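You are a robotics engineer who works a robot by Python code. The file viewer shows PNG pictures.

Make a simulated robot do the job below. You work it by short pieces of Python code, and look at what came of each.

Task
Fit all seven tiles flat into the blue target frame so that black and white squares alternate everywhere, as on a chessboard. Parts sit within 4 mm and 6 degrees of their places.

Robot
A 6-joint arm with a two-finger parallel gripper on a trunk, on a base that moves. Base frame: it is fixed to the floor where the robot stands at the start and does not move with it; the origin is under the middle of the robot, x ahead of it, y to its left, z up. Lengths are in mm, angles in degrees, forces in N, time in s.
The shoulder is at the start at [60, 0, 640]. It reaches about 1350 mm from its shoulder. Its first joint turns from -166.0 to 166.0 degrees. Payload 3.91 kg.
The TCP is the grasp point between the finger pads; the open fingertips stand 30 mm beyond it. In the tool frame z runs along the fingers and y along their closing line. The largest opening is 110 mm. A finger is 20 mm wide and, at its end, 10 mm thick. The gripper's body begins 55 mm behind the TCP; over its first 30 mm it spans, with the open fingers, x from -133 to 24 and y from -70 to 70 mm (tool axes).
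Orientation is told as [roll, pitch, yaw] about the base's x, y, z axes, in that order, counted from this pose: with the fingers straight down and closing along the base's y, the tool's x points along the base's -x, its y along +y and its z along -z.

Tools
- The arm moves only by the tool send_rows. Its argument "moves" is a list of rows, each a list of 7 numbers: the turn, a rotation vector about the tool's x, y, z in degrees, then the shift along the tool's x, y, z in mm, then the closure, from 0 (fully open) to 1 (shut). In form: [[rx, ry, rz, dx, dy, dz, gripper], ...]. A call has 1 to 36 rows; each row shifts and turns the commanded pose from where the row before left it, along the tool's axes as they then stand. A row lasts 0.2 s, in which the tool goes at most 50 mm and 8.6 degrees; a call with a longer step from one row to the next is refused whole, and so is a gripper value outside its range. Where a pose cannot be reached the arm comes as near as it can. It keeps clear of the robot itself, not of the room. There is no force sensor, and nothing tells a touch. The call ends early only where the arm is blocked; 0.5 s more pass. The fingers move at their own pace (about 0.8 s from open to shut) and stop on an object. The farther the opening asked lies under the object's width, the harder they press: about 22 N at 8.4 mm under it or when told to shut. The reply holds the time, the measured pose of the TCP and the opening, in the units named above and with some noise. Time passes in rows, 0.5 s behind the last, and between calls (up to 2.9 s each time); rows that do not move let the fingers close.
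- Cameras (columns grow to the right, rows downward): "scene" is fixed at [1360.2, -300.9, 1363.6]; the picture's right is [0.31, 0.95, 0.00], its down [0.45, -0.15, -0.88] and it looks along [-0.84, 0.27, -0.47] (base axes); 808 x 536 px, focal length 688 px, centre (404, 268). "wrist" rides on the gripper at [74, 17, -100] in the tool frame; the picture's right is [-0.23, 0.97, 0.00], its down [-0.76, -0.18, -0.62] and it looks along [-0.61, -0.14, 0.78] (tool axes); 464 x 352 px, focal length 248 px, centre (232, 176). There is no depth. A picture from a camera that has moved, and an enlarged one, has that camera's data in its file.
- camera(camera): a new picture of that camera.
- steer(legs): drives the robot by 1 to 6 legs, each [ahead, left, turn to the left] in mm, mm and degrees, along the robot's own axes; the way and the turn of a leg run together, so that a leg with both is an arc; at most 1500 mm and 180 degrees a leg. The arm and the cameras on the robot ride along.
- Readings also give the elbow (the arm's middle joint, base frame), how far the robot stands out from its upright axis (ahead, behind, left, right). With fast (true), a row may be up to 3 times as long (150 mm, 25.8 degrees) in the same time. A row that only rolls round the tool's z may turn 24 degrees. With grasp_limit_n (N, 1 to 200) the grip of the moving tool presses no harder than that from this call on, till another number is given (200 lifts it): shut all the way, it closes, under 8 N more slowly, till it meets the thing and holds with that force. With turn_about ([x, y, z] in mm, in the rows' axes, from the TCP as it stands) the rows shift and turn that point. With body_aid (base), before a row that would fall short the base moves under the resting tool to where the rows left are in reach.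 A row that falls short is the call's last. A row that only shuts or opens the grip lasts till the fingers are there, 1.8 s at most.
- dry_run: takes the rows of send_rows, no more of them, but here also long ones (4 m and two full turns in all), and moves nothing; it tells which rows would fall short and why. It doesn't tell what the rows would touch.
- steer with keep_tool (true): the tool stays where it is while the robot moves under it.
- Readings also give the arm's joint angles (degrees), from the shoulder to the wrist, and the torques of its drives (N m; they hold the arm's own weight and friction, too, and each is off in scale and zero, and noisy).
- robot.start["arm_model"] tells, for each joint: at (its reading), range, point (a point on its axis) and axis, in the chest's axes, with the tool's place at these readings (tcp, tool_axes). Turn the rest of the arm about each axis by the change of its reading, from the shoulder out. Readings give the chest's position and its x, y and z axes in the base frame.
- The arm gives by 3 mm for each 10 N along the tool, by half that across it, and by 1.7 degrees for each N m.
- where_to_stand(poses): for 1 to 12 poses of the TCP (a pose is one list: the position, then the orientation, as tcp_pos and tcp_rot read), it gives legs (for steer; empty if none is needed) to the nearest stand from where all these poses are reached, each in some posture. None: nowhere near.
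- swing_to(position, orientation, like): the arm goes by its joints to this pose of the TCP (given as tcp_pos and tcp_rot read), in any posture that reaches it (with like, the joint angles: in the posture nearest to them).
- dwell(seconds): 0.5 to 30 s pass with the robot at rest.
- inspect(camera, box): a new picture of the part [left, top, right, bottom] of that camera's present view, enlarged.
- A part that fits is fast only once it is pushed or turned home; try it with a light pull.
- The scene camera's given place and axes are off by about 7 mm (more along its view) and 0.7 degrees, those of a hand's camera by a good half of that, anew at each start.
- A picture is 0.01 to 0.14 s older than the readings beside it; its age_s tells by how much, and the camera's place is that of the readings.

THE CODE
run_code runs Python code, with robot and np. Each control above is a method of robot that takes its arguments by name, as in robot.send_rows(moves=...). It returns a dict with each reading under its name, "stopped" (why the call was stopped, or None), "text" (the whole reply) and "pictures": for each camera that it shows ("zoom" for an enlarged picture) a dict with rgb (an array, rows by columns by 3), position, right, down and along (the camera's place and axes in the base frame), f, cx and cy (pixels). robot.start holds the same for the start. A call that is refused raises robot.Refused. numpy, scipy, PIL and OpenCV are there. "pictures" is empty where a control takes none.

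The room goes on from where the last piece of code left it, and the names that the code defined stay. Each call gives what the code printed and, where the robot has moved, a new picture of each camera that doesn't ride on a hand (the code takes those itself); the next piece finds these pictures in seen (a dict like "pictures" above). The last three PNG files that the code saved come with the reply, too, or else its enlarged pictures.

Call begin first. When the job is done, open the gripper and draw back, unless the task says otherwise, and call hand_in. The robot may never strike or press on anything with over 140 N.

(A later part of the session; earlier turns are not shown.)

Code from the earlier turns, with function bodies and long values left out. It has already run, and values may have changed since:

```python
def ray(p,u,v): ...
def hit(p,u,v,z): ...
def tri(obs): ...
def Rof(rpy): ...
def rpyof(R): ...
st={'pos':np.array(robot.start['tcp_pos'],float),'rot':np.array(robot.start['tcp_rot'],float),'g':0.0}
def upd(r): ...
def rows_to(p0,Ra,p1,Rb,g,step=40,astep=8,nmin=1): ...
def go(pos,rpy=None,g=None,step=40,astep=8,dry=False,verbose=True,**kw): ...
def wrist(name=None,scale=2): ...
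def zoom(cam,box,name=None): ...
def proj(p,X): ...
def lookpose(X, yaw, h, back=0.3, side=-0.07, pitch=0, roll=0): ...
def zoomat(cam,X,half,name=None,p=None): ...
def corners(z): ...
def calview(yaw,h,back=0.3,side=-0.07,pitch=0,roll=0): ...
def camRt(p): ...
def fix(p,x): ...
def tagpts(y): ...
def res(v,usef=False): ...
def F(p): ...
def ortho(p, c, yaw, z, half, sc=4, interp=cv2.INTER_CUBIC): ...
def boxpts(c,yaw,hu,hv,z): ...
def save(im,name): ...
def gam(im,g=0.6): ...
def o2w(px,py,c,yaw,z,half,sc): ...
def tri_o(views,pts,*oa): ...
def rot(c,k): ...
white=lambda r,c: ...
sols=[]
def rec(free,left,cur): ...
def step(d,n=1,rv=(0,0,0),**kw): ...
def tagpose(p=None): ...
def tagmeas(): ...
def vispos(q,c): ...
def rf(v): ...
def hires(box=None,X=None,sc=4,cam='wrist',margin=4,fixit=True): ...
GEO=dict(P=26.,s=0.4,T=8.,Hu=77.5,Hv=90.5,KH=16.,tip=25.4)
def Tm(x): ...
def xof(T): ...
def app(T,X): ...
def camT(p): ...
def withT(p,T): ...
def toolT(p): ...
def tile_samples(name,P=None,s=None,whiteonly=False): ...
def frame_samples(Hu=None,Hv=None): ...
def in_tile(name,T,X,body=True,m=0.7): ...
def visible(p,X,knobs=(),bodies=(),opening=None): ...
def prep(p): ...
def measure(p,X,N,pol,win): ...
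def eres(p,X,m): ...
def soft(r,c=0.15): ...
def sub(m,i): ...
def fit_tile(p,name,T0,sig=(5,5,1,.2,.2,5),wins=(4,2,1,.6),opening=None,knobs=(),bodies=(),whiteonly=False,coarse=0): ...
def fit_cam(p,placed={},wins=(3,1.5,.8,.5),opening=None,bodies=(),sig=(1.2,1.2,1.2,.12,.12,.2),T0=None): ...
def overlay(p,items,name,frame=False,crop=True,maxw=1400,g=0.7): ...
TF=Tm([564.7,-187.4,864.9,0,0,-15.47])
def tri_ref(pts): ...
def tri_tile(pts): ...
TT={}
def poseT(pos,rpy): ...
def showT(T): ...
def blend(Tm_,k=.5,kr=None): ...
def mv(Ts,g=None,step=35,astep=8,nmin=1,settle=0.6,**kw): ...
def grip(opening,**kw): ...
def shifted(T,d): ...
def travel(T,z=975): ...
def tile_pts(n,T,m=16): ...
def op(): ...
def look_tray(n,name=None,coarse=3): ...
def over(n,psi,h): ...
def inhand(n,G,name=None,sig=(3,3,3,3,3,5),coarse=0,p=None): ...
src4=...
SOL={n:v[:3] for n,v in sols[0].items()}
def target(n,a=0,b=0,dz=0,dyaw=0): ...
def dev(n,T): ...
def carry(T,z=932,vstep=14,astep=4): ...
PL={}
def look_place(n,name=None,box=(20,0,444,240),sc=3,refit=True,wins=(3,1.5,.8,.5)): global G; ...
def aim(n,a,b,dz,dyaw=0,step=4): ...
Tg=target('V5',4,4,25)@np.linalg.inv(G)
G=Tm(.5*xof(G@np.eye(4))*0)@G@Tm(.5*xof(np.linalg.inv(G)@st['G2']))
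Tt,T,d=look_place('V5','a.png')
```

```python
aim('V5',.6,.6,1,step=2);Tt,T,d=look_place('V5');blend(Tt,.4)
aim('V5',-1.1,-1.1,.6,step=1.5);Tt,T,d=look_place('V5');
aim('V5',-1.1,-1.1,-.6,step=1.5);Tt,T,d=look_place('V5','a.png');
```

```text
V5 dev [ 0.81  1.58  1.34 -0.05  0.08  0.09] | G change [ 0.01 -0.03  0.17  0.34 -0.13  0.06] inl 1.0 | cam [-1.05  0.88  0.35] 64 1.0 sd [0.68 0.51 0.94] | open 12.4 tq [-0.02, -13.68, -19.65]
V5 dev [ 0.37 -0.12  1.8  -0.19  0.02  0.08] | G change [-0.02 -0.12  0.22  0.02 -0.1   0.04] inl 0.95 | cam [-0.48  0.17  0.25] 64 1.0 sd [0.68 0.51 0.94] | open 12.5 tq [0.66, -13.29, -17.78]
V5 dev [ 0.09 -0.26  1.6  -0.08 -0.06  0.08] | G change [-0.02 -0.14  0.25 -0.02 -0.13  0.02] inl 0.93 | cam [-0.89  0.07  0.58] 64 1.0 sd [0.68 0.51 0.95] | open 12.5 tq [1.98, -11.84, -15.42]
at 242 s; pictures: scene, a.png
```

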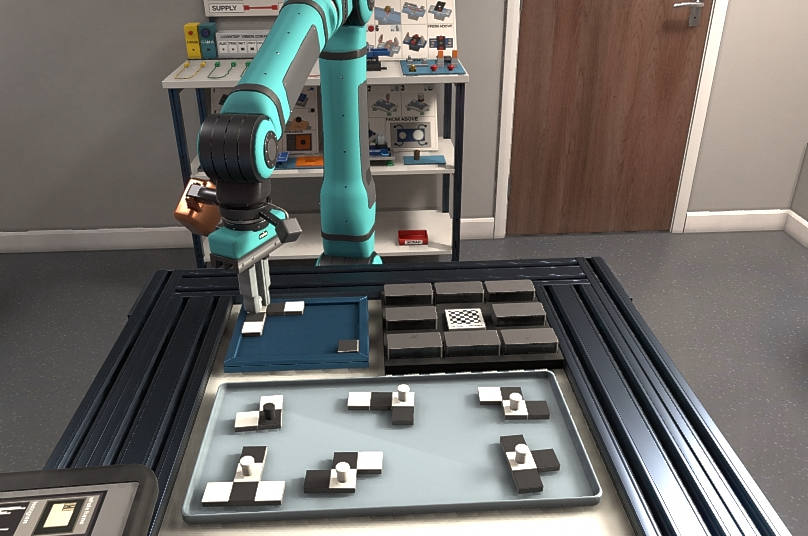

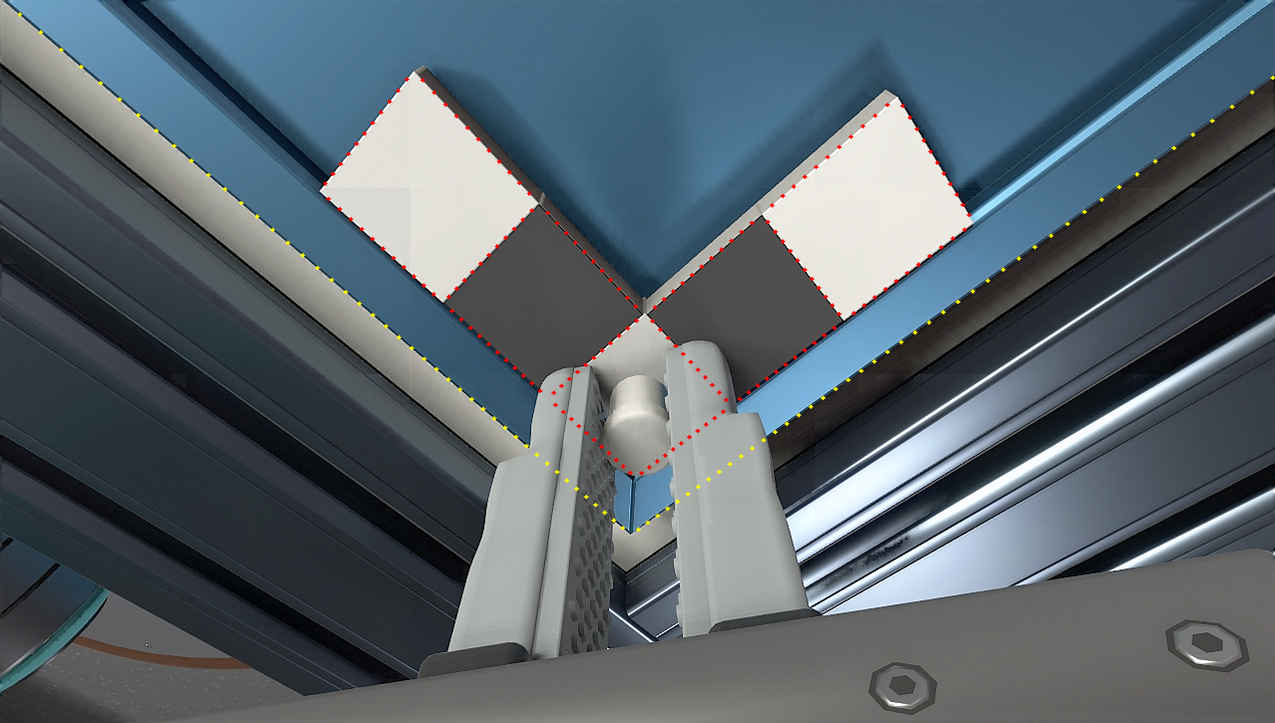

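```python
src5=r'''
def release(opening=21):
    print('open',grip(opening),[st['r']['joint torques'][i] for i in(0,1,3)])
    mv(shifted(st['C'],[0,0,24]),step=4,settle=0)
    mv(shifted(st['C'],[0,0,30]),step=15)
def survey(psi,name=None,h=215,back=.5,zfree=False):
    pos,rpy=lookpose(TF[:3,3],-15.47+psi,h,back,-.08)
    grip(90) if st['C'][2,3]>935 else None
    travel(poseT(pos,rpy),z=960)
    p=hires(X=boxpts(TF[:3,3],-15.4,82,95,865),sc=4)
    q,ci=fit_cam(p,{},opening=op(),bodies=list(PL.items()));print('cam',ci)
    blend(toolT(q),.5);out={}
    for n in PL:
        kn=[(m,T) for m,T in PL.items() if m!=n]
        T,info=fit_tile(q,n,PL[n],sig=(2,2,2,1,1,2),opening=op(),knobs=kn,wins=(2,1,.5),whiteonly=len(PL)>1)
        d6=dev(n,T)
        d=dev(n,PL[n]);T0=target(n,d[0],d[1],0,d[5])
        T,info=fit_tile(q,n,T0,sig=(2,2,.03,.01,.01,2),opening=op(),knobs=kn,wins=(2,1,.5),whiteonly=len(PL)>1)
        out[n]=T;print(n,'free',d6.round(2),'flat',dev(n,T)[[0,1,5]].round(2),info['n'],info['inl'],info['med'])
    if name: overlay(q,[(m,Tp,(0,255,0)) for m,Tp in out.items()],name,frame=True)
    return q,out
'''
open('lib5.py','w').write(src5);exec(src5)
aim('V5',-.6,-.6,.8,step=1.5);Tt,T,d=look_place('V5')
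release();PL['V5']=target('V5',-.5,-.7)
q,out=survey(-90,'a.png')
q2,out2=survey(0,'b.png')
```

```text
V5 dev [ 0.01 -0.55  1.03 -0.25  0.05  0.05] | G change [-0.01 -0.15  0.24 -0.04 -0.08  0.02] inl 0.95 | cam [-0.85 -0.05  0.6 ] 64 0.98 sd [0.68 0.51 0.94] | open 12.5 tq [0.14, -11.37, -19.84]
open 20.7 [-0.25, -11.47, -18.92]
cam {'x': array([-1.81,  0.34, -0.34, -0.01,  0.05, -0.11]), 'n': 140, 'med': 0.009, 'inl': 1.0, 'sd': array([0.25, 0.4 , 0.14, 0.07, 0.05, 0.03])}
V5 free [ 1.92 -0.25  1.04 -0.05  0.24  0.02] flat [ 1.71 -0.92  0.06] 146 0.79 0.073
cam {'x': array([ 0.45, -0.68, -0.77, -0.06, -0.09,  0.04]), 'n': 117, 'med': 0.016, 'inl': 0.97, 'sd': array([0.54, 0.3 , 0.15, 0.06, 0.09, 0.05])}
V5 free [-1.53 -0.08  2.58  0.7   0.52 -0.11] flat [-1.04 -0.92 -0.06] 74 0.95 0.06
at 260 s; pictures: scene, a.png, b.png
```

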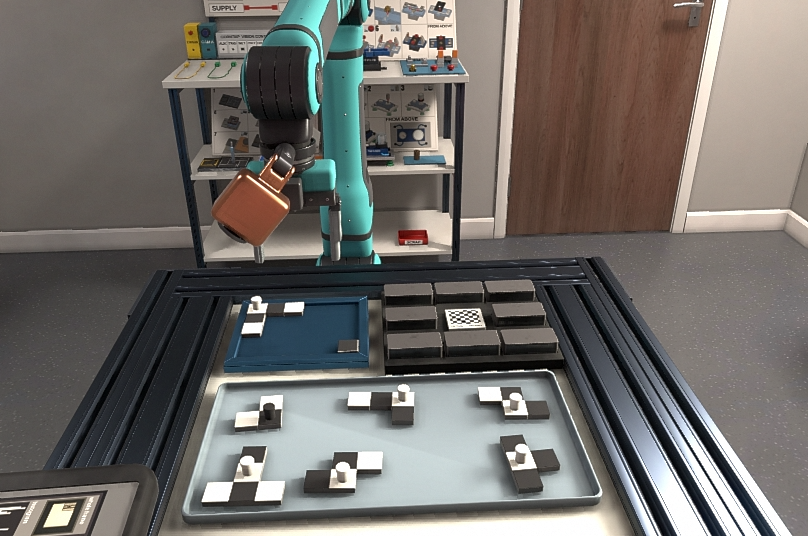

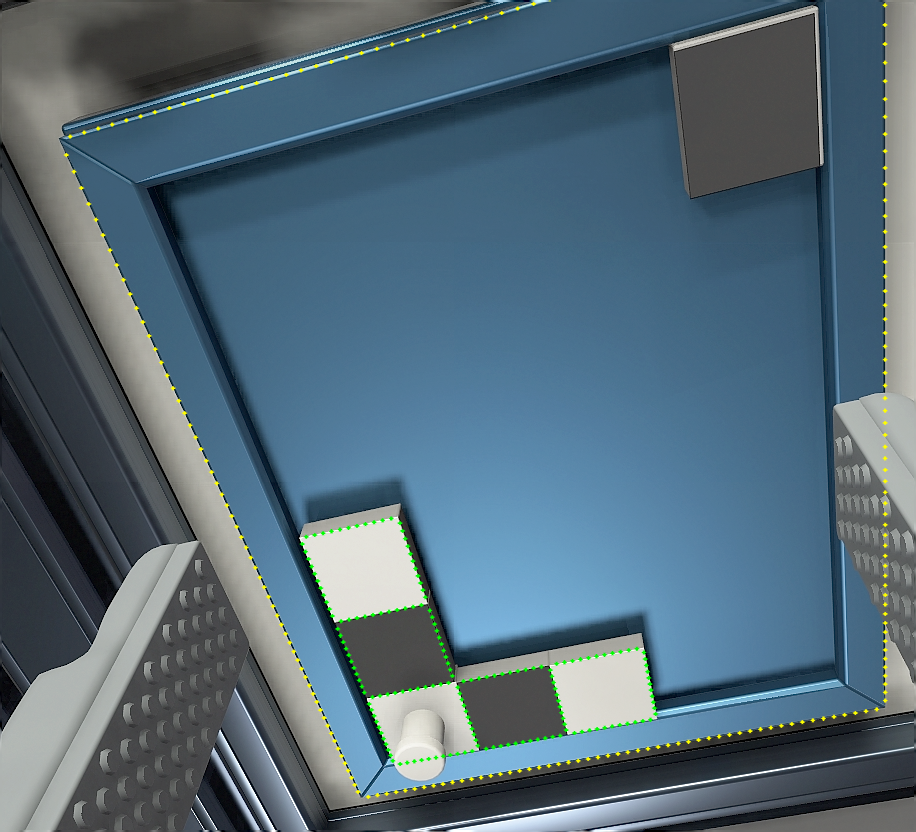

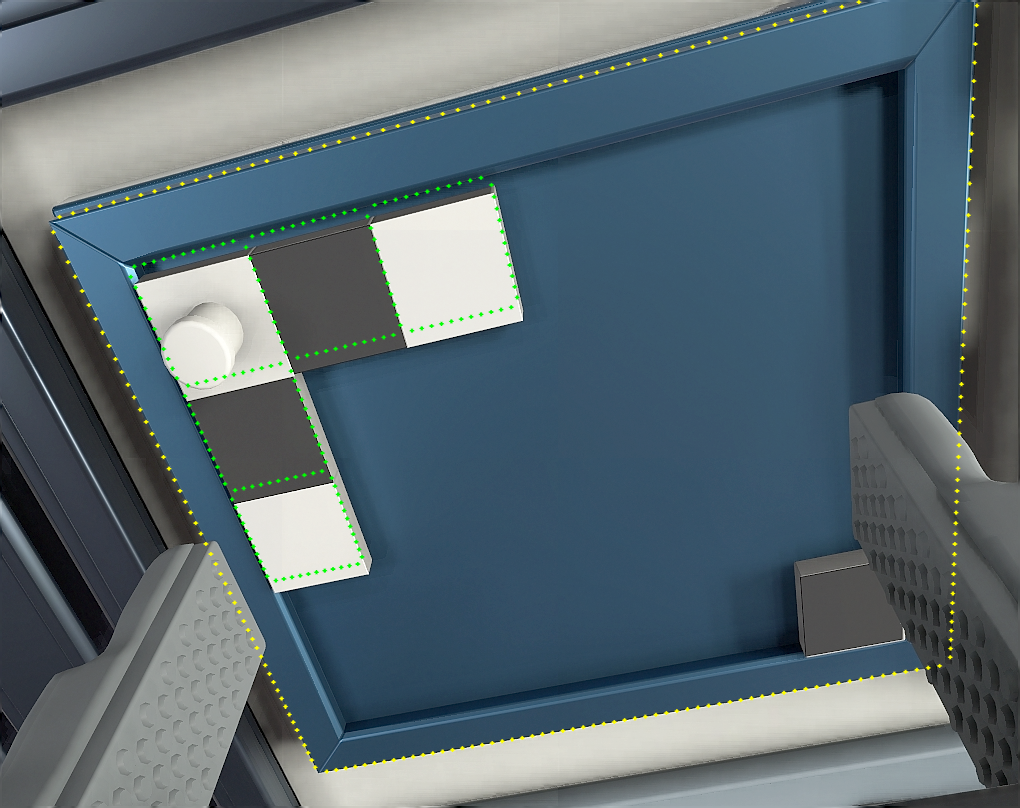

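```python
for f in (q,q2):
    T,info=fit_tile(f,'V5',target('V5',1.9,-.3,1),sig=(2,2,2,.05,.05,2),opening=op(),wins=(1.5,.8,.5));print(dev('V5',T).round(2),info)
save(gam(np.hstack([ortho(f,app(TF,np.array([-35,-45,0.])),-15.47,864.9+2.5,(50,50),8) for f in(q,q2)])),'a.png')
z=zoomat('scene',app(TF,np.array([-30,-45,-10.])),25,'b.png')
```

```text
[ 1.92 -0.27  0.95 -0.    0.02  0.09] {'n': 146, 'med': 0.027, 'inl': 0.9, 'sd': array([0.06, 0.14, 0.19, 0.05, 0.05, 0.06])}
[ 2.02 -0.71  0.73  0.    0.01  0.  ] {'n': 162, 'med': 0.017, 'inl': 0.89, 'sd': array([0.07, 0.08, 0.22, 0.05, 0.05, 0.05])}
at 260 s; pictures: a.png, b.png
```

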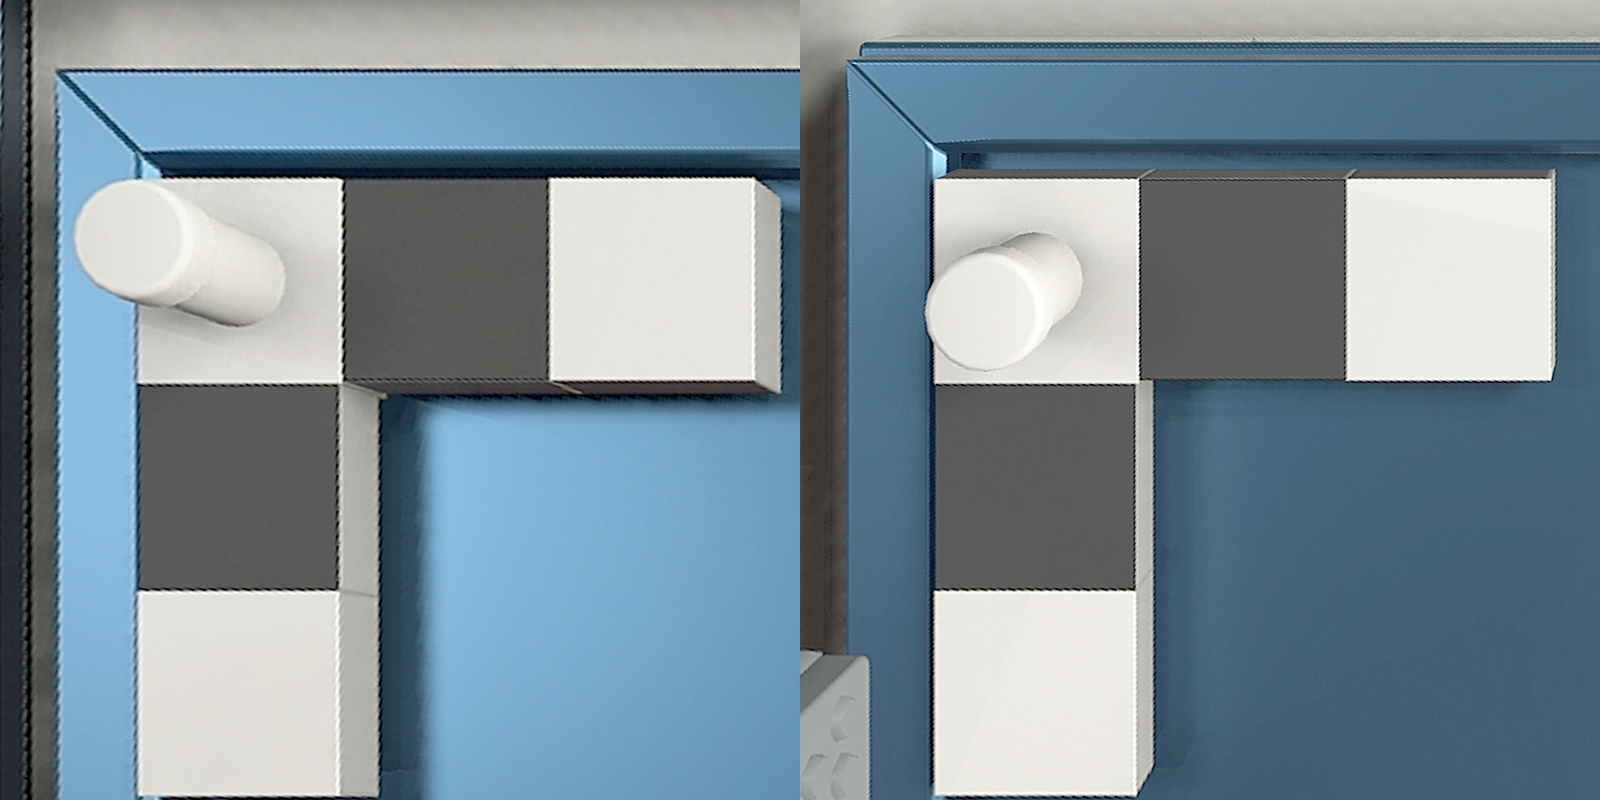

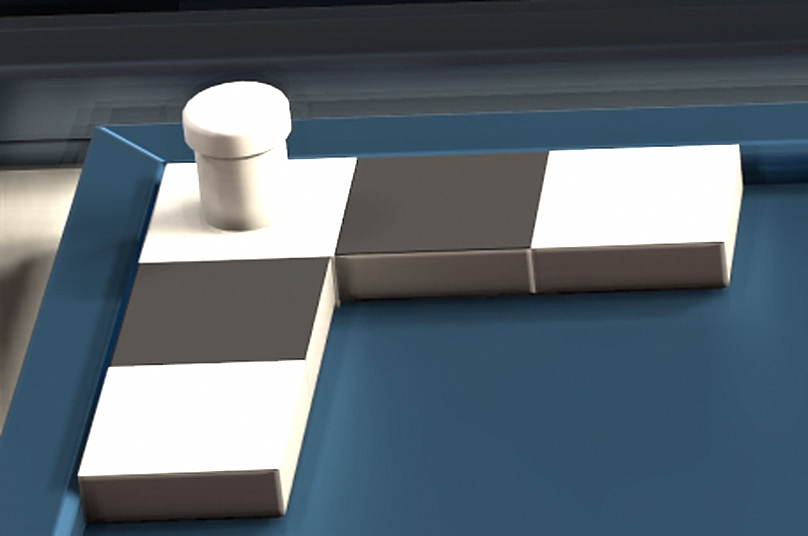

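```python
src6=r'''
Z0=2.3;GEO['T']=8.
def target(n,a=0,b=0,dz=0,dyaw=0):
    k,r,c=SOL[n];return TF@Tm([(r-2)*26+a,(c-2.5)*26+b,Z0+dz,0,0,90*k+dyaw])
def dev(n,T):
    k,r,c=SOL[n];return xof(np.linalg.inv(TF@Tm([(r-2)*26,(c-2.5)*26,Z0,0,0,0]))@T@Tm([0,0,0,0,0,-90*k]))
def look_frame(name=None,box=(20,0,444,240)):
    p=hires(box=box,sc=3);q,ci=fit_cam(p,PL,opening=op())
    if name: overlay(q,[(m,Tp,(0,255,0)) for m,Tp in PL.items()],name,frame=True)
    st['q']=q;return toolT(q),ci
def overP(n,psi,h):
    x=xof(PL[n]);return poseT([x[0],x[1],x[2]+h],[0,0,-15.47+psi])
def regrip(n,psi,h=29.5,opening=24):
    global G
    if st['C'][2,3]>925: grip(opening)
    travel(overP(n,psi,52),z=945)
    Tt,ci=look_frame();blend(Tt,.6);print('above',(np.linalg.inv(Tt)@PL[n])[:3,3].round(2),ci['n'],ci['inl'])
    mv(overP(n,psi,h),step=6)
    for i in range(3):
        Tt,ci=look_frame();blend(Tt,.5);rel=(np.linalg.inv(Tt)@PL[n])[:3,3];print('down',rel.round(2),ci['n'],ci['inl'])
        if abs(rel[1]+.2)<.6 and abs(rel[0])<1.5 and 27.6<rel[2]<31: break
        mv(overP(n,psi,h),step=6)
    G=np.linalg.inv(Tt)@PL[n];T=PL.pop(n)
    print('opening',grip(0))
    G,T,info,p=inhand(n,G,coarse=1,sig=(2,2,1,.5,.5,3));print('G',xof(G).round(2),info)
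'''
open('lib6.py','w').write(src6);exec(src6)
PL['V5']=target('V5',1.95,-.6,0,.04)
regrip('V5',-100)
Tt,T,d=look_place('V5','a.png')
```

```text
above [ 1.45 -0.07 52.86] 187 1.0
down [ 0.13 -0.11 28.17] 159 1.0
opening 12.8
G [   0.2    -0.2    27.93 -179.89    0.01 -100.12] {'n': 123, 'med': 0.013, 'inl': 0.97, 'sd': array([0.04, 0.06, 0.21, 0.29, 0.24, 0.07])}
V5 dev [ 1.72 -0.47  0.23 -0.04  0.1  -0.06] | G change [-0.   -0.03  0.04 -0.   -0.02  0.  ] inl 0.97 | cam [-0.92  0.51  0.26] 57 0.98 sd [0.6  0.6  0.95] | open 12.8 tq [-0.16, -14.59, -21.27]
at 270 s; pictures: scene, a.png
```

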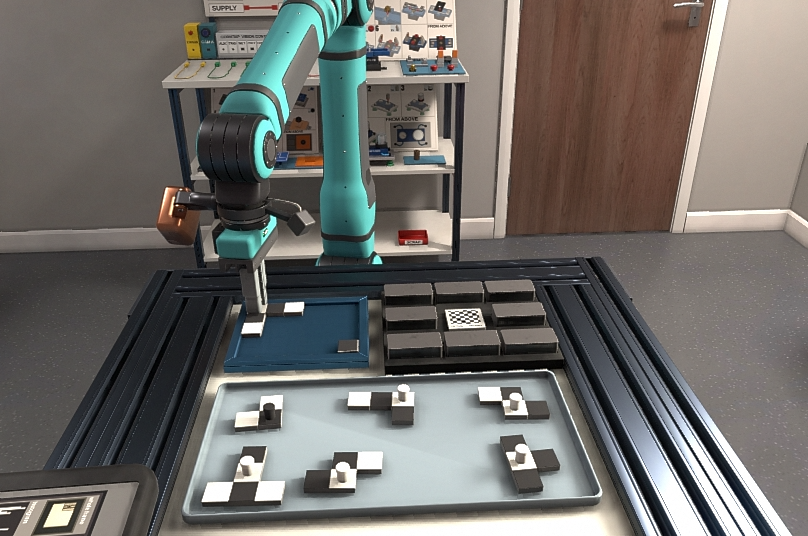

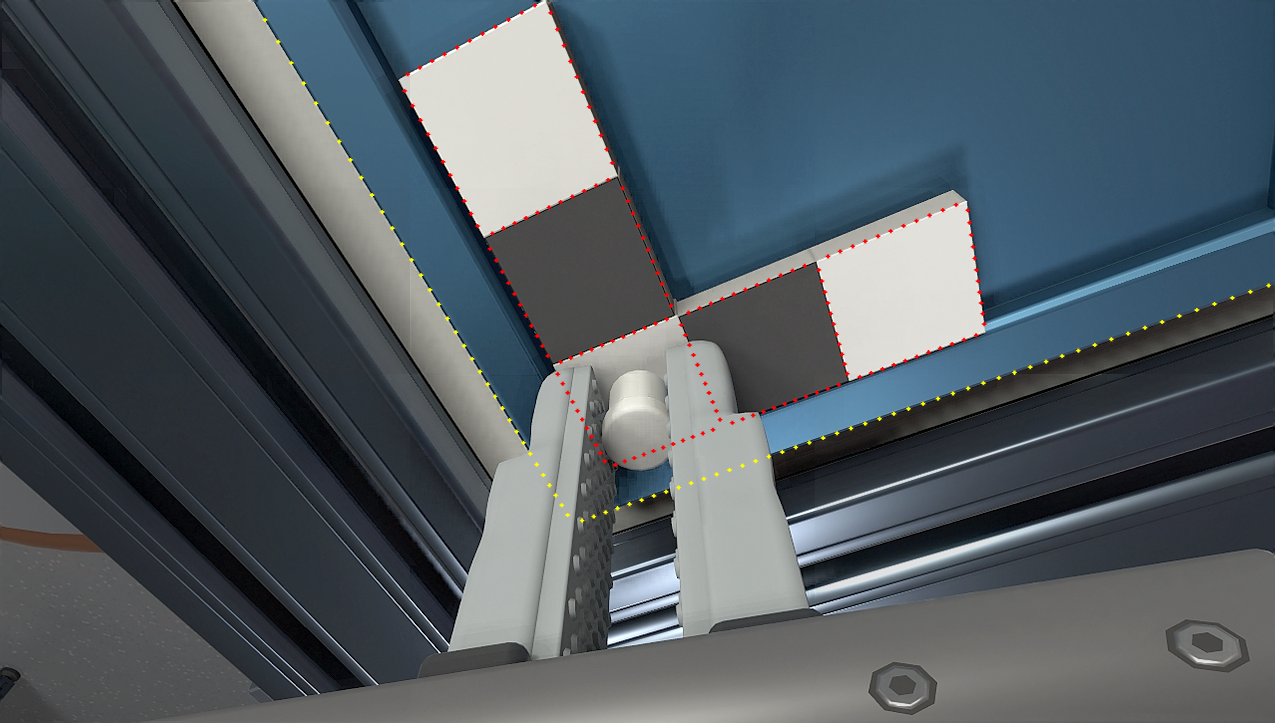

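```python
aim('V5',-1.2,-.9,.7,step=1.5)
for i in range(3):
    Tt,T,d=look_place('V5')
    if d[0]<-.45 and d[1]<-.3: break
    blend(Tt,.5);aim('V5',-1.3,-1.0,.6,step=1.5)
PL['V5']=target('V5',d[0],d[1],0,d[5])
release()
q,out=survey(-90,'a.png')
```

```text
V5 dev [ 0.04 -0.27  0.45 -0.03  0.11 -0.12] | G change [-0.01 -0.03  0.04  0.   -0.02  0.01] inl 0.97 | cam [-1.12  0.27  0.49] 58 0.98 sd [0.59 0.6  0.96] | open 12.8 tq [-0.27, -13.3, -19.87]
V5 dev [-0.58 -0.23  0.59 -0.03  0.09 -0.06] | G change [-0.01 -0.04  0.08  0.02 -0.05  0.01] inl 0.89 | cam [-0.59 -0.39  0.54] 57 0.96 sd [0.58 0.61 0.96] | open 12.8 tq [-0.06, -13.78, -19.28]
V5 dev [-0.67 -0.26  0.56 -0.04  0.11 -0.06] | G change [-0.01 -0.04  0.09  0.02 -0.06  0.01] inl 0.89 | cam [-0.65 -0.4   0.59] 57 0.98 sd [0.58 0.61 0.96] | open 12.8 tq [-0.04, -13.54, -19.36]
open 20.8 [-0.83, -14.61, -21.29]
cam {'x': array([-0.65, -0.03,  0.74, -0.01,  0.11,  0.01]), 'n': 140, 'med': 0.013, 'inl': 1.0, 'sd': array([0.26, 0.39, 0.14, 0.07, 0.06, 0.03])}
V5 free [-0.81 -0.39  0.04 -0.07  0.17 -0.01] flat [-0.8  -0.37  0.03] 147 0.9 0.027
at 285 s; pictures: scene, a.png
```

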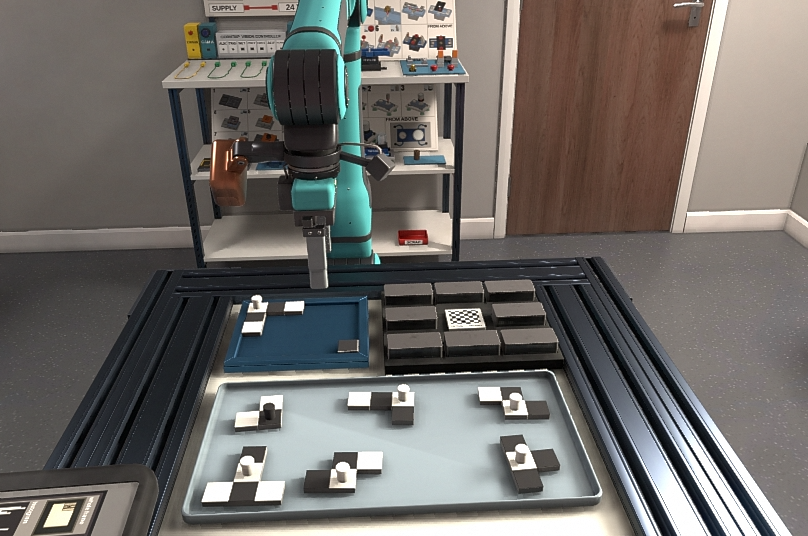

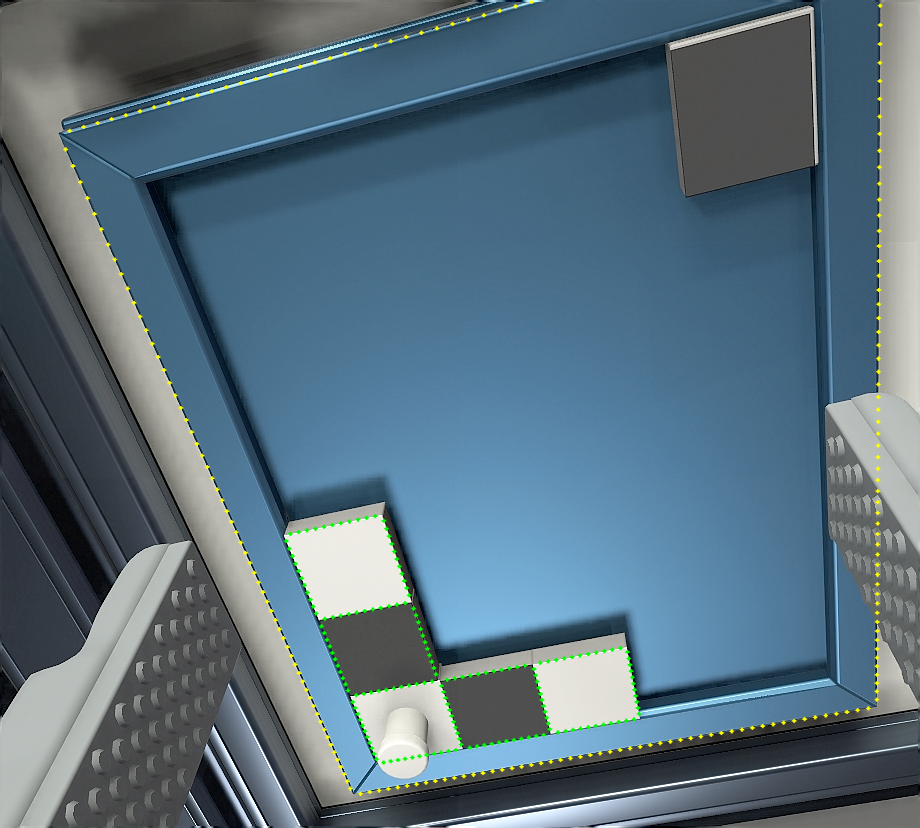

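```python
src7=r'''
def tq(): return [st['r']['joint torques'][i] for i in(0,1,3)]
def pick(n,psi,name='a.png'):
    global G
    assert st['C'][2,3]>925
    grip(22)
    travel(over(n,psi,62),z=950)
    p,T,Tt=look_tray(n,coarse=3)
    x=xof(T);TT[n]=Tm([x[0],x[1],859.3,0,0,x[5]]);Tt=TT[n]@np.linalg.inv(np.linalg.inv(toolT(p))@T);blend(Tt,.7)
    mv(over(n,psi,48),step=8);p,T,Tt=look_tray(n,coarse=2);blend(Tt,.5)
    mv(over(n,psi,30),step=5);p,T,Tt=look_tray(n,coarse=2);blend(Tt,.5)
    h=26.6
    for i in range(5):
        mv(over(n,psi,h),step=2);p,T,Tt=look_tray(n,coarse=2);rel=(np.linalg.inv(toolT(p))@T)[:3,3];print('   tq',tq())
        if rel[2]<27.15 and abs(rel[0])<1.6 and abs(rel[1]+.2)<1.3: break
        if rel[2]>=27.15: blend(Tt,.4);h-=.3
        else: st['C'][:2,3]+=.5*(Tt[:2,3]-st['C'][:2,3]);mv(over(n,psi,29),step=3)
    else: raise RuntimeError('no seat')
    G=np.linalg.inv(toolT(p))@T
    print('opening',grip(0),tq())
    G,T,info,p=inhand(n,G,coarse=2,sig=(2,2,1,.5,.5,4));print('closed',xof(G).round(2),info)
    for dz in (4,4):
        mv(shifted(st['C'],[0,0,dz]),step=2)
        G,T,info,p=inhand(n,G,name,sig=(2,2,1,.7,.7,4));print('lifted',xof(G).round(2),xof(T)[2].round(1),info['inl'],op())
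        assert op()>11 and G[2,3]<28.5
'''
open('lib7.py','w').write(src7);exec(src7)
PL.update(out)
pick('L4',120)
```

```text
L4 seen at [ 751.31 -102.74  858.47   -0.01    0.04  -19.55] knob base in tool [-0.62 -0.15 62.11] {'n': 122, 'med': 0.02, 'inl': 1.0, 'sd': array([0.05, 0.07, 0.19, 0.14, 0.14, 0.07])}
L4 seen at [ 751.34 -102.38  858.75    0.01    0.03  -19.53] knob base in tool [-0.69  1.07 48.33] {'n': 110, 'med': 0.021, 'inl': 1.0, 'sd': array([0.05, 0.07, 0.19, 0.14, 0.14, 0.08])}
L4 seen at [ 752.03 -102.83  859.32   -0.      0.03  -19.62] knob base in tool [ 0.58  0.65 29.84] {'n': 100, 'med': 0.019, 'inl': 1.0, 'sd': array([0.05, 0.07, 0.17, 0.14, 0.14, 0.08])}
L4 seen at [ 750.53 -102.33  859.06   -0.01    0.02  -19.24] knob base in tool [ 0.73  0.1  26.75] {'n': 99, 'med': 0.018, 'inl': 1.0, 'sd': array([0.05, 0.07, 0.17, 0.14, 0.14, 0.08])}
   tq [-0.6, -32.14, -20.6]
opening 12.5 [-0.53, -32.3, -20.53]
closed [   0.77   -0.24   26.78 -179.83   -0.23  -60.11] {'n': 95, 'med': 0.011, 'inl': 1.0, 'sd': array([0.06, 0.07, 0.21, 0.34, 0.35, 0.09])}
lifted [   0.76   -0.24   26.8  -179.8    -0.23  -60.1 ] 862.5 1.0 12.5
lifted [   0.72   -0.26   26.86 -179.73   -0.24  -60.09] 866.7 1.0 12.5
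at 304 s; pictures: scene, a.png
```

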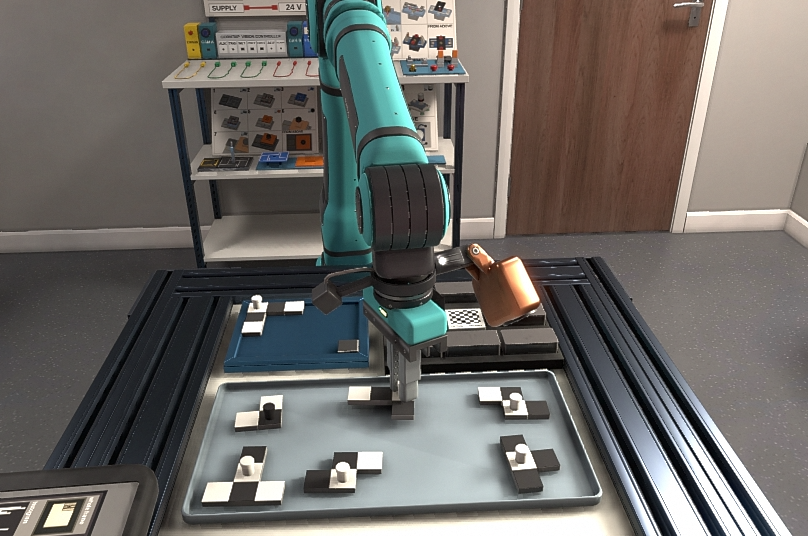

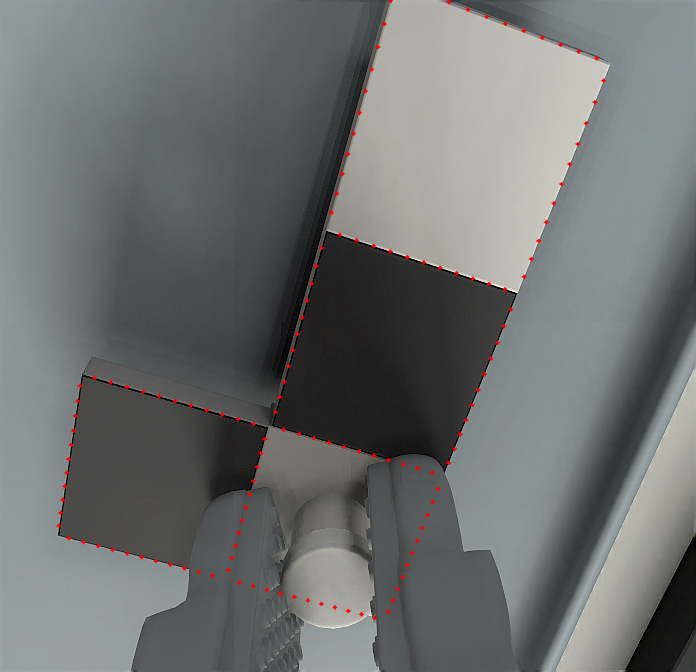

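```python
carry(target('L4',0,2.5,25)@np.linalg.inv(G));print(op(),st['r']['joint angles'])
aim('L4',0,2.5,20);Tt,T,d=look_place('L4');blend(Tt,.6)
aim('L4',0,2.5,10.5);Tt,T,d=look_place('L4','a.png');blend(Tt,.5);print(tq())
```

```text
12.5 [25.9, 0.8, 0.0, 103.7, 0.1, 75.5, 49.5]
L4 dev [ 1.39  4.2  20.2  -0.2   0.08 -0.35] | G change [-0.   -0.13  0.19 -0.02 -0.09  0.06] inl 1.0 | cam [0.24 1.15 0.52] 132 0.96 sd [0.28 0.28 0.17] | open 12.5 tq [-0.56, -24.44, -22.25]
L4 dev [ 0.62  3.67 11.59 -0.19  0.24  0.08] | G change [ 0.03 -0.12  0.2   0.03 -0.14  0.  ] inl 0.88 | cam [0.06 0.55 0.62] 126 0.95 sd [0.3  0.28 0.17] | open 12.5 tq [-0.4, -24.39, -21.83]
[-0.4, -24.39, -21.83]
at 324 s; pictures: scene, a.png
```

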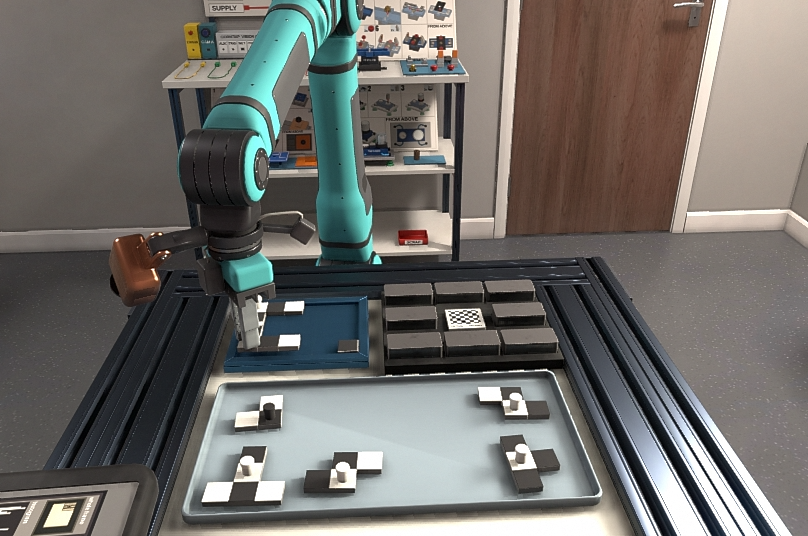

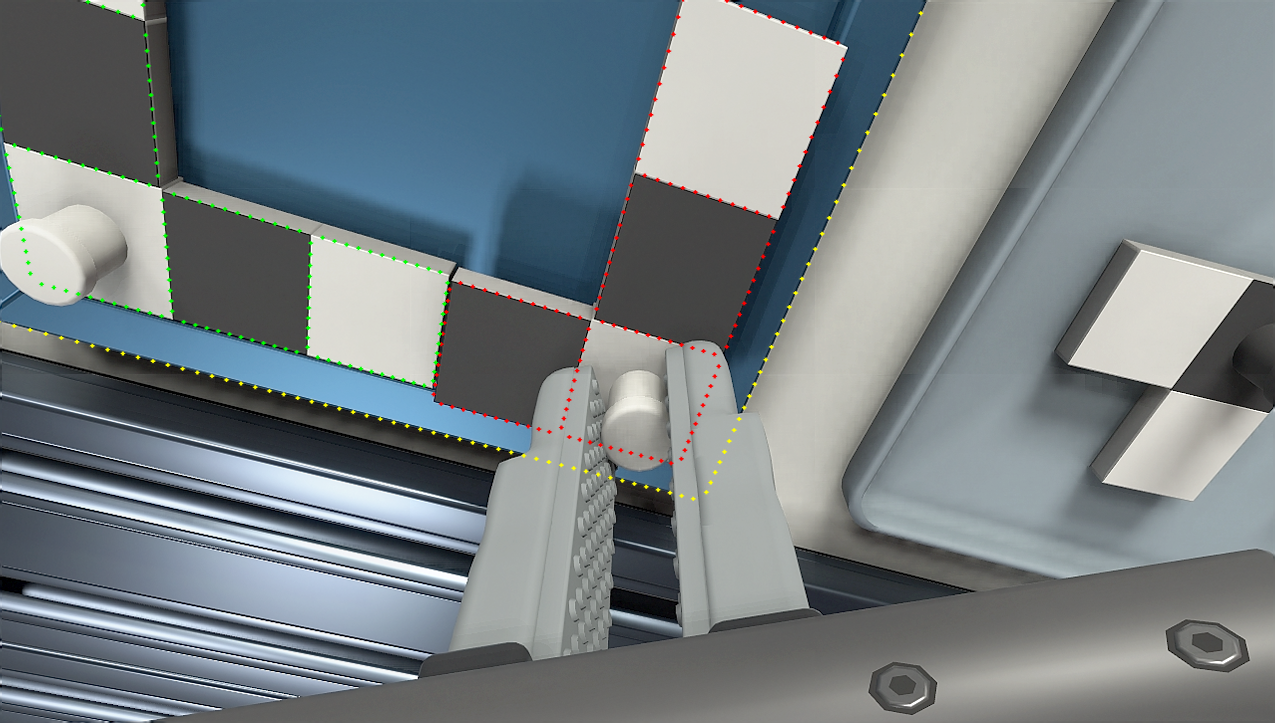

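```python
aim('L4',0,2,5.5,step=2);Tt,T,d=look_place('L4');blend(Tt,.4)
assert d[2]<7.2
aim('L4',0,1.5,1.5,step=2);Tt,T,d=look_place('L4');blend(Tt,.4)
assert d[2]<3.2
aim('L4',1.0,-.9,.8,step=1.5);Tt,T,d=look_place('L4','a.png')
```

```text
L4 dev [-0.04  2.4   6.32 -0.27  0.02  0.15] | G change [-0.01 -0.12  0.22  0.07  0.    0.05] inl 0.85 | cam [ 0.48 -0.37 -0.74] 120 0.96 sd [0.3  0.27 0.17] | open 12.5 tq [-0.39, -25.2, -22.06]
L4 dev [-0.12  1.47  2.    0.23  0.59 -0.2 ] | G change [ 0.29 -0.14  0.34  0.08 -0.51 -0.29] inl 0.96 | cam [-0.23  0.94  0.46] 125 0.96 sd [0.29 0.27 0.17] | open 12.5 tq [-0.22, -24.81, -22.13]
L4 dev [ 0.86 -0.07  1.25  0.26  0.22  0.12] | G change [-0.03 -0.1   0.19  0.1   0.04  0.07] inl 0.86 | cam [-0.68  0.11 -0.71] 124 0.98 sd [0.28 0.27 0.17] | open 12.5 tq [-0.81, -24.28, -22.41]
at 328 s; pictures: scene, a.png
```

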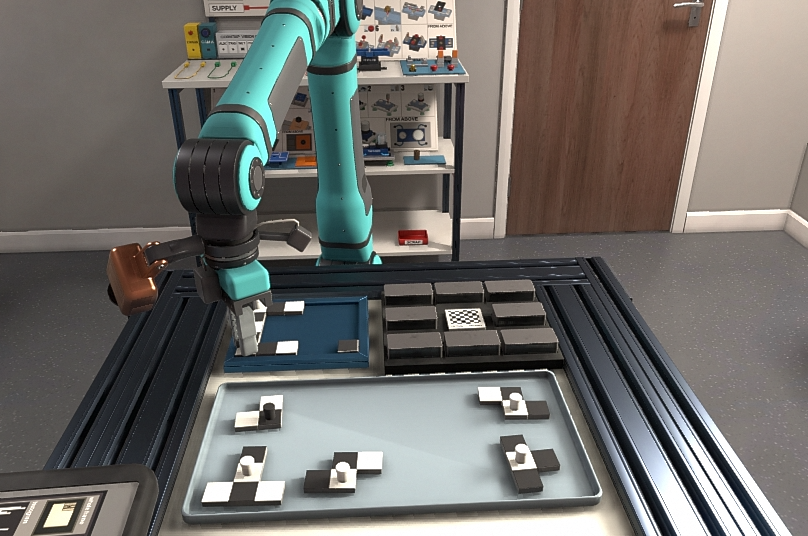

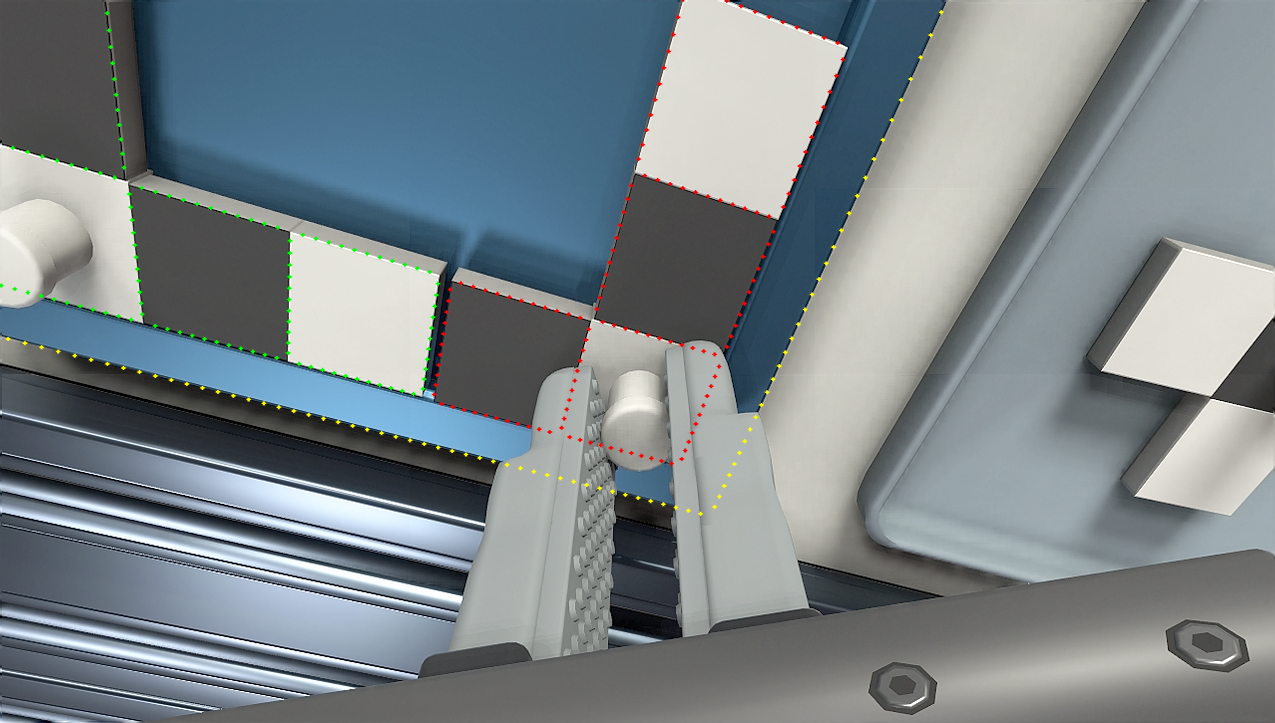

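```python
src8=r'''
def settle(n,a,b,ok,dz=.6,tries=6,base=None,dyaw=0):
    for i in range(tries):
        aim(n,a,b,dz,dyaw,step=1.5);Tt,T,d=look_place(n)
        load=base is not None and tq()[2]-base>.9
        if ok(d) and d[2]<1.3 and not load: return d
        blend(Tt,.3)
        if load and d[2]<.5: dz+=.3
        # a step too small does not move the arm: go up a little and come back
        aim(n,a*.5,b*.5,dz+1.2,dyaw,step=1.5)
    print('not settled');return None
'''
open('lib8.py','w').write(src8);exec(src8)
blend(Tt,.5)
d=settle('L4',1.0,-1.1,lambda d:d[0]>.4 and d[1]<-.3,base=-22.1)
if d is not None:
    PL['L4']=target('L4',d[0],d[1],0,d[5]);release();q,out=survey(-90,'a.png')
```

```text
L4 dev [ 0.81 -0.36  0.81 -0.11 -0.06  0.01] | G change [-0.02 -0.12  0.19  0.03 -0.02  0.02] inl 0.92 | cam [ 0.12  0.76 -0.21] 123 0.98 sd [0.28 0.27 0.17] | open 12.5 tq [0.16, -24.42, -21.96]
open 20.6 [-0.69, -24.73, -21.83]
cam {'x': array([-0.87, -0.37, -1.06, -0.07, -0.01,  0.01]), 'n': 135, 'med': 0.012, 'inl': 1.0, 'sd': array([0.27, 0.46, 0.14, 0.08, 0.06, 0.04])}
V5 free [-0.8  -0.39  0.02  0.09  0.21 -0.06] flat [-0.78 -0.41  0.05] 124 0.98 0.033
L4 free [ 0.69 -0.29  0.2   0.13 -0.07 -0.02] flat [ 0.73 -0.46 -0.02] 67 1.0 0.014
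at 340 s; pictures: scene, a.png
```

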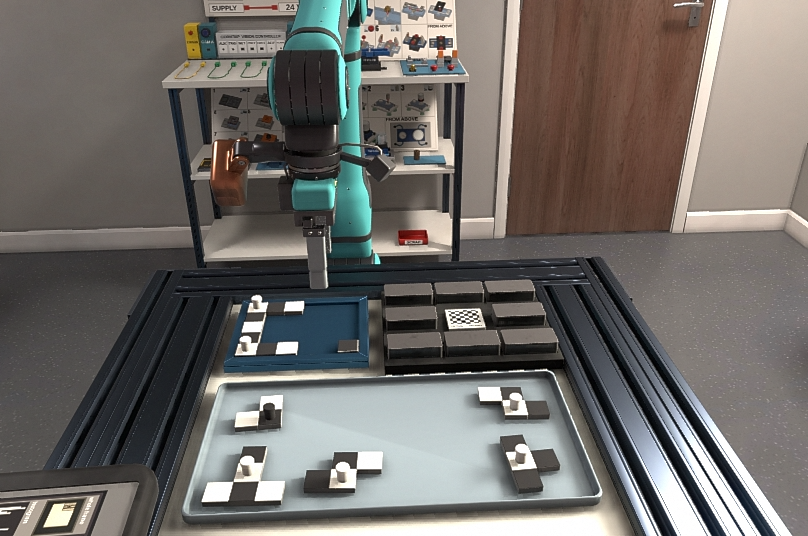

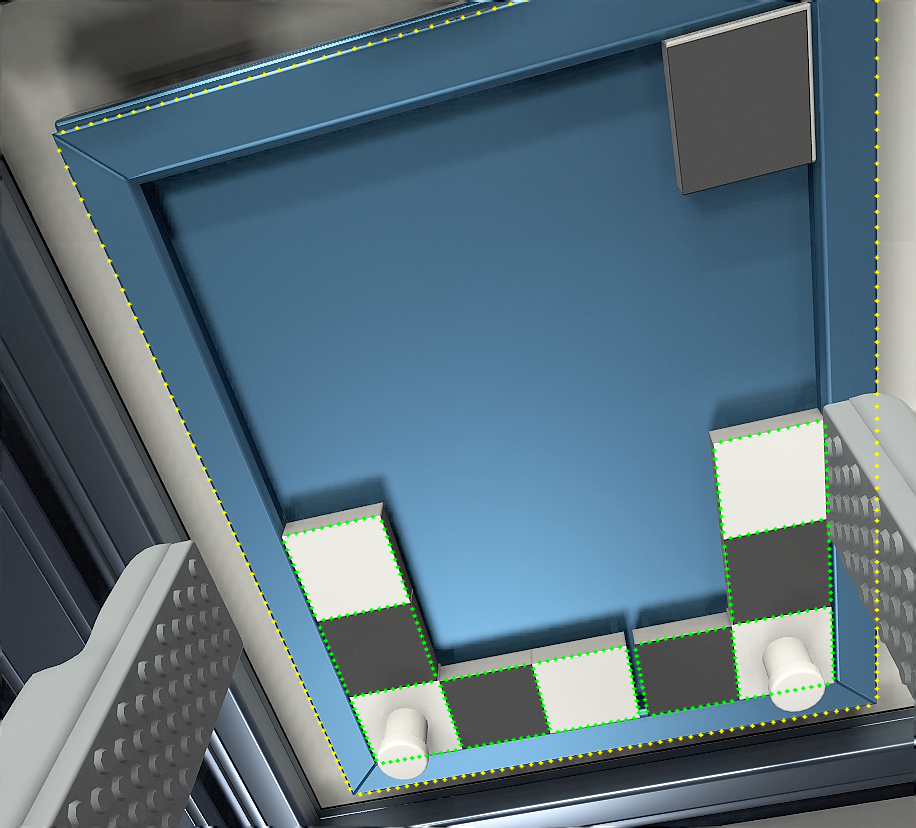

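```python
PL.update(out)
pick('T5',90,'b.png')
carry(target('T5',0,2.5,25)@np.linalg.inv(G));print(op(),st['r']['joint angles'])
aim('T5',0,2,20);Tt,T,d=look_place('T5');blend(Tt,.6)
aim('T5',0,2,10.5);Tt,T,d=look_place('T5','a.png');blend(Tt,.5)
```

```text
T5 seen at [ 811.73 -290.74  858.79    0.     -0.03  -17.35] knob base in tool [ 2.09  2.69 62.96] {'n': 129, 'med': 0.016, 'inl': 1.0, 'sd': array([0.04, 0.07, 0.17, 0.13, 0.13, 0.07])}
T5 seen at [ 812.52 -290.86  858.79    0.01   -0.03  -17.35] knob base in tool [-0.87 -0.64 47.25] {'n': 116, 'med': 0.015, 'inl': 0.97, 'sd': array([0.04, 0.07, 0.17, 0.13, 0.14, 0.08])}
T5 seen at [ 812.02 -289.82  858.96   -0.     -0.02  -17.51] knob base in tool [-1.18 -0.63 30.79] {'n': 92, 'med': 0.028, 'inl': 0.93, 'sd': array([0.05, 0.08, 0.16, 0.13, 0.14, 0.09])}
T5 seen at [ 813.02 -291.19  858.74   -0.     -0.01  -17.48] knob base in tool [ 0.1  -0.19 27.49] {'n': 91, 'med': 0.026, 'inl': 0.92, 'sd': array([0.05, 0.08, 0.16, 0.13, 0.14, 0.09])}
   tq [-0.2, -42.25, -21.98]
T5 seen at [ 813.09 -290.98  858.78   -0.     -0.01  -17.47] knob base in tool [-0.34 -0.08 27.  ] {'n': 92, 'med': 0.028, 'inl': 0.91, 'sd': array([0.05, 0.08, 0.16, 0.13, 0.14, 0.08])}
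   tq [-1.32, -41.73, -20.93]
opening 12.4 [-1.04, -40.75, -20.76]
closed [ -0.35  -0.19  27.01 179.81   0.12 -89.44] {'n': 88, 'med': 0.035, 'inl': 0.9, 'sd': array([0.06, 0.08, 0.16, 0.36, 0.24, 0.13])}
lifted [ -0.38  -0.19  27.02 179.87   0.15 -89.45] 860.7 0.9 12.4
lifted [ -0.39  -0.19  27.04 179.89   0.16 -89.46] 866.1 0.97 12.4
12.4 [21.5, -4.8, 0.0, 109.7, 0.4, 75.3, -7.0]
T5 dev [ 0.42  3.09 20.62 -0.34 -0.01 -0.23] | G change [-0.08 -0.19  0.25 -0.08  0.07 -0.09] inl 1.0 | cam [-0.21  0.2  -1.12] 236 0.92 sd [0.19 0.16 0.13] | open 12.4 tq [-0.1, -18.97, -22.28]
T5 dev [-0.79  1.32 10.2   0.2   0.18 -0.21] | G change [-0.09 -0.21  0.27 -0.17  0.08 -0.08] inl 1.0 | cam [-1.54  2.13  0.  ] 218 0.93 sd [0.18 0.17 0.13] | open 12.4 tq [-0.66, -18.87, -22.22]
at 372 s; pictures: scene, b.png, a.png
```

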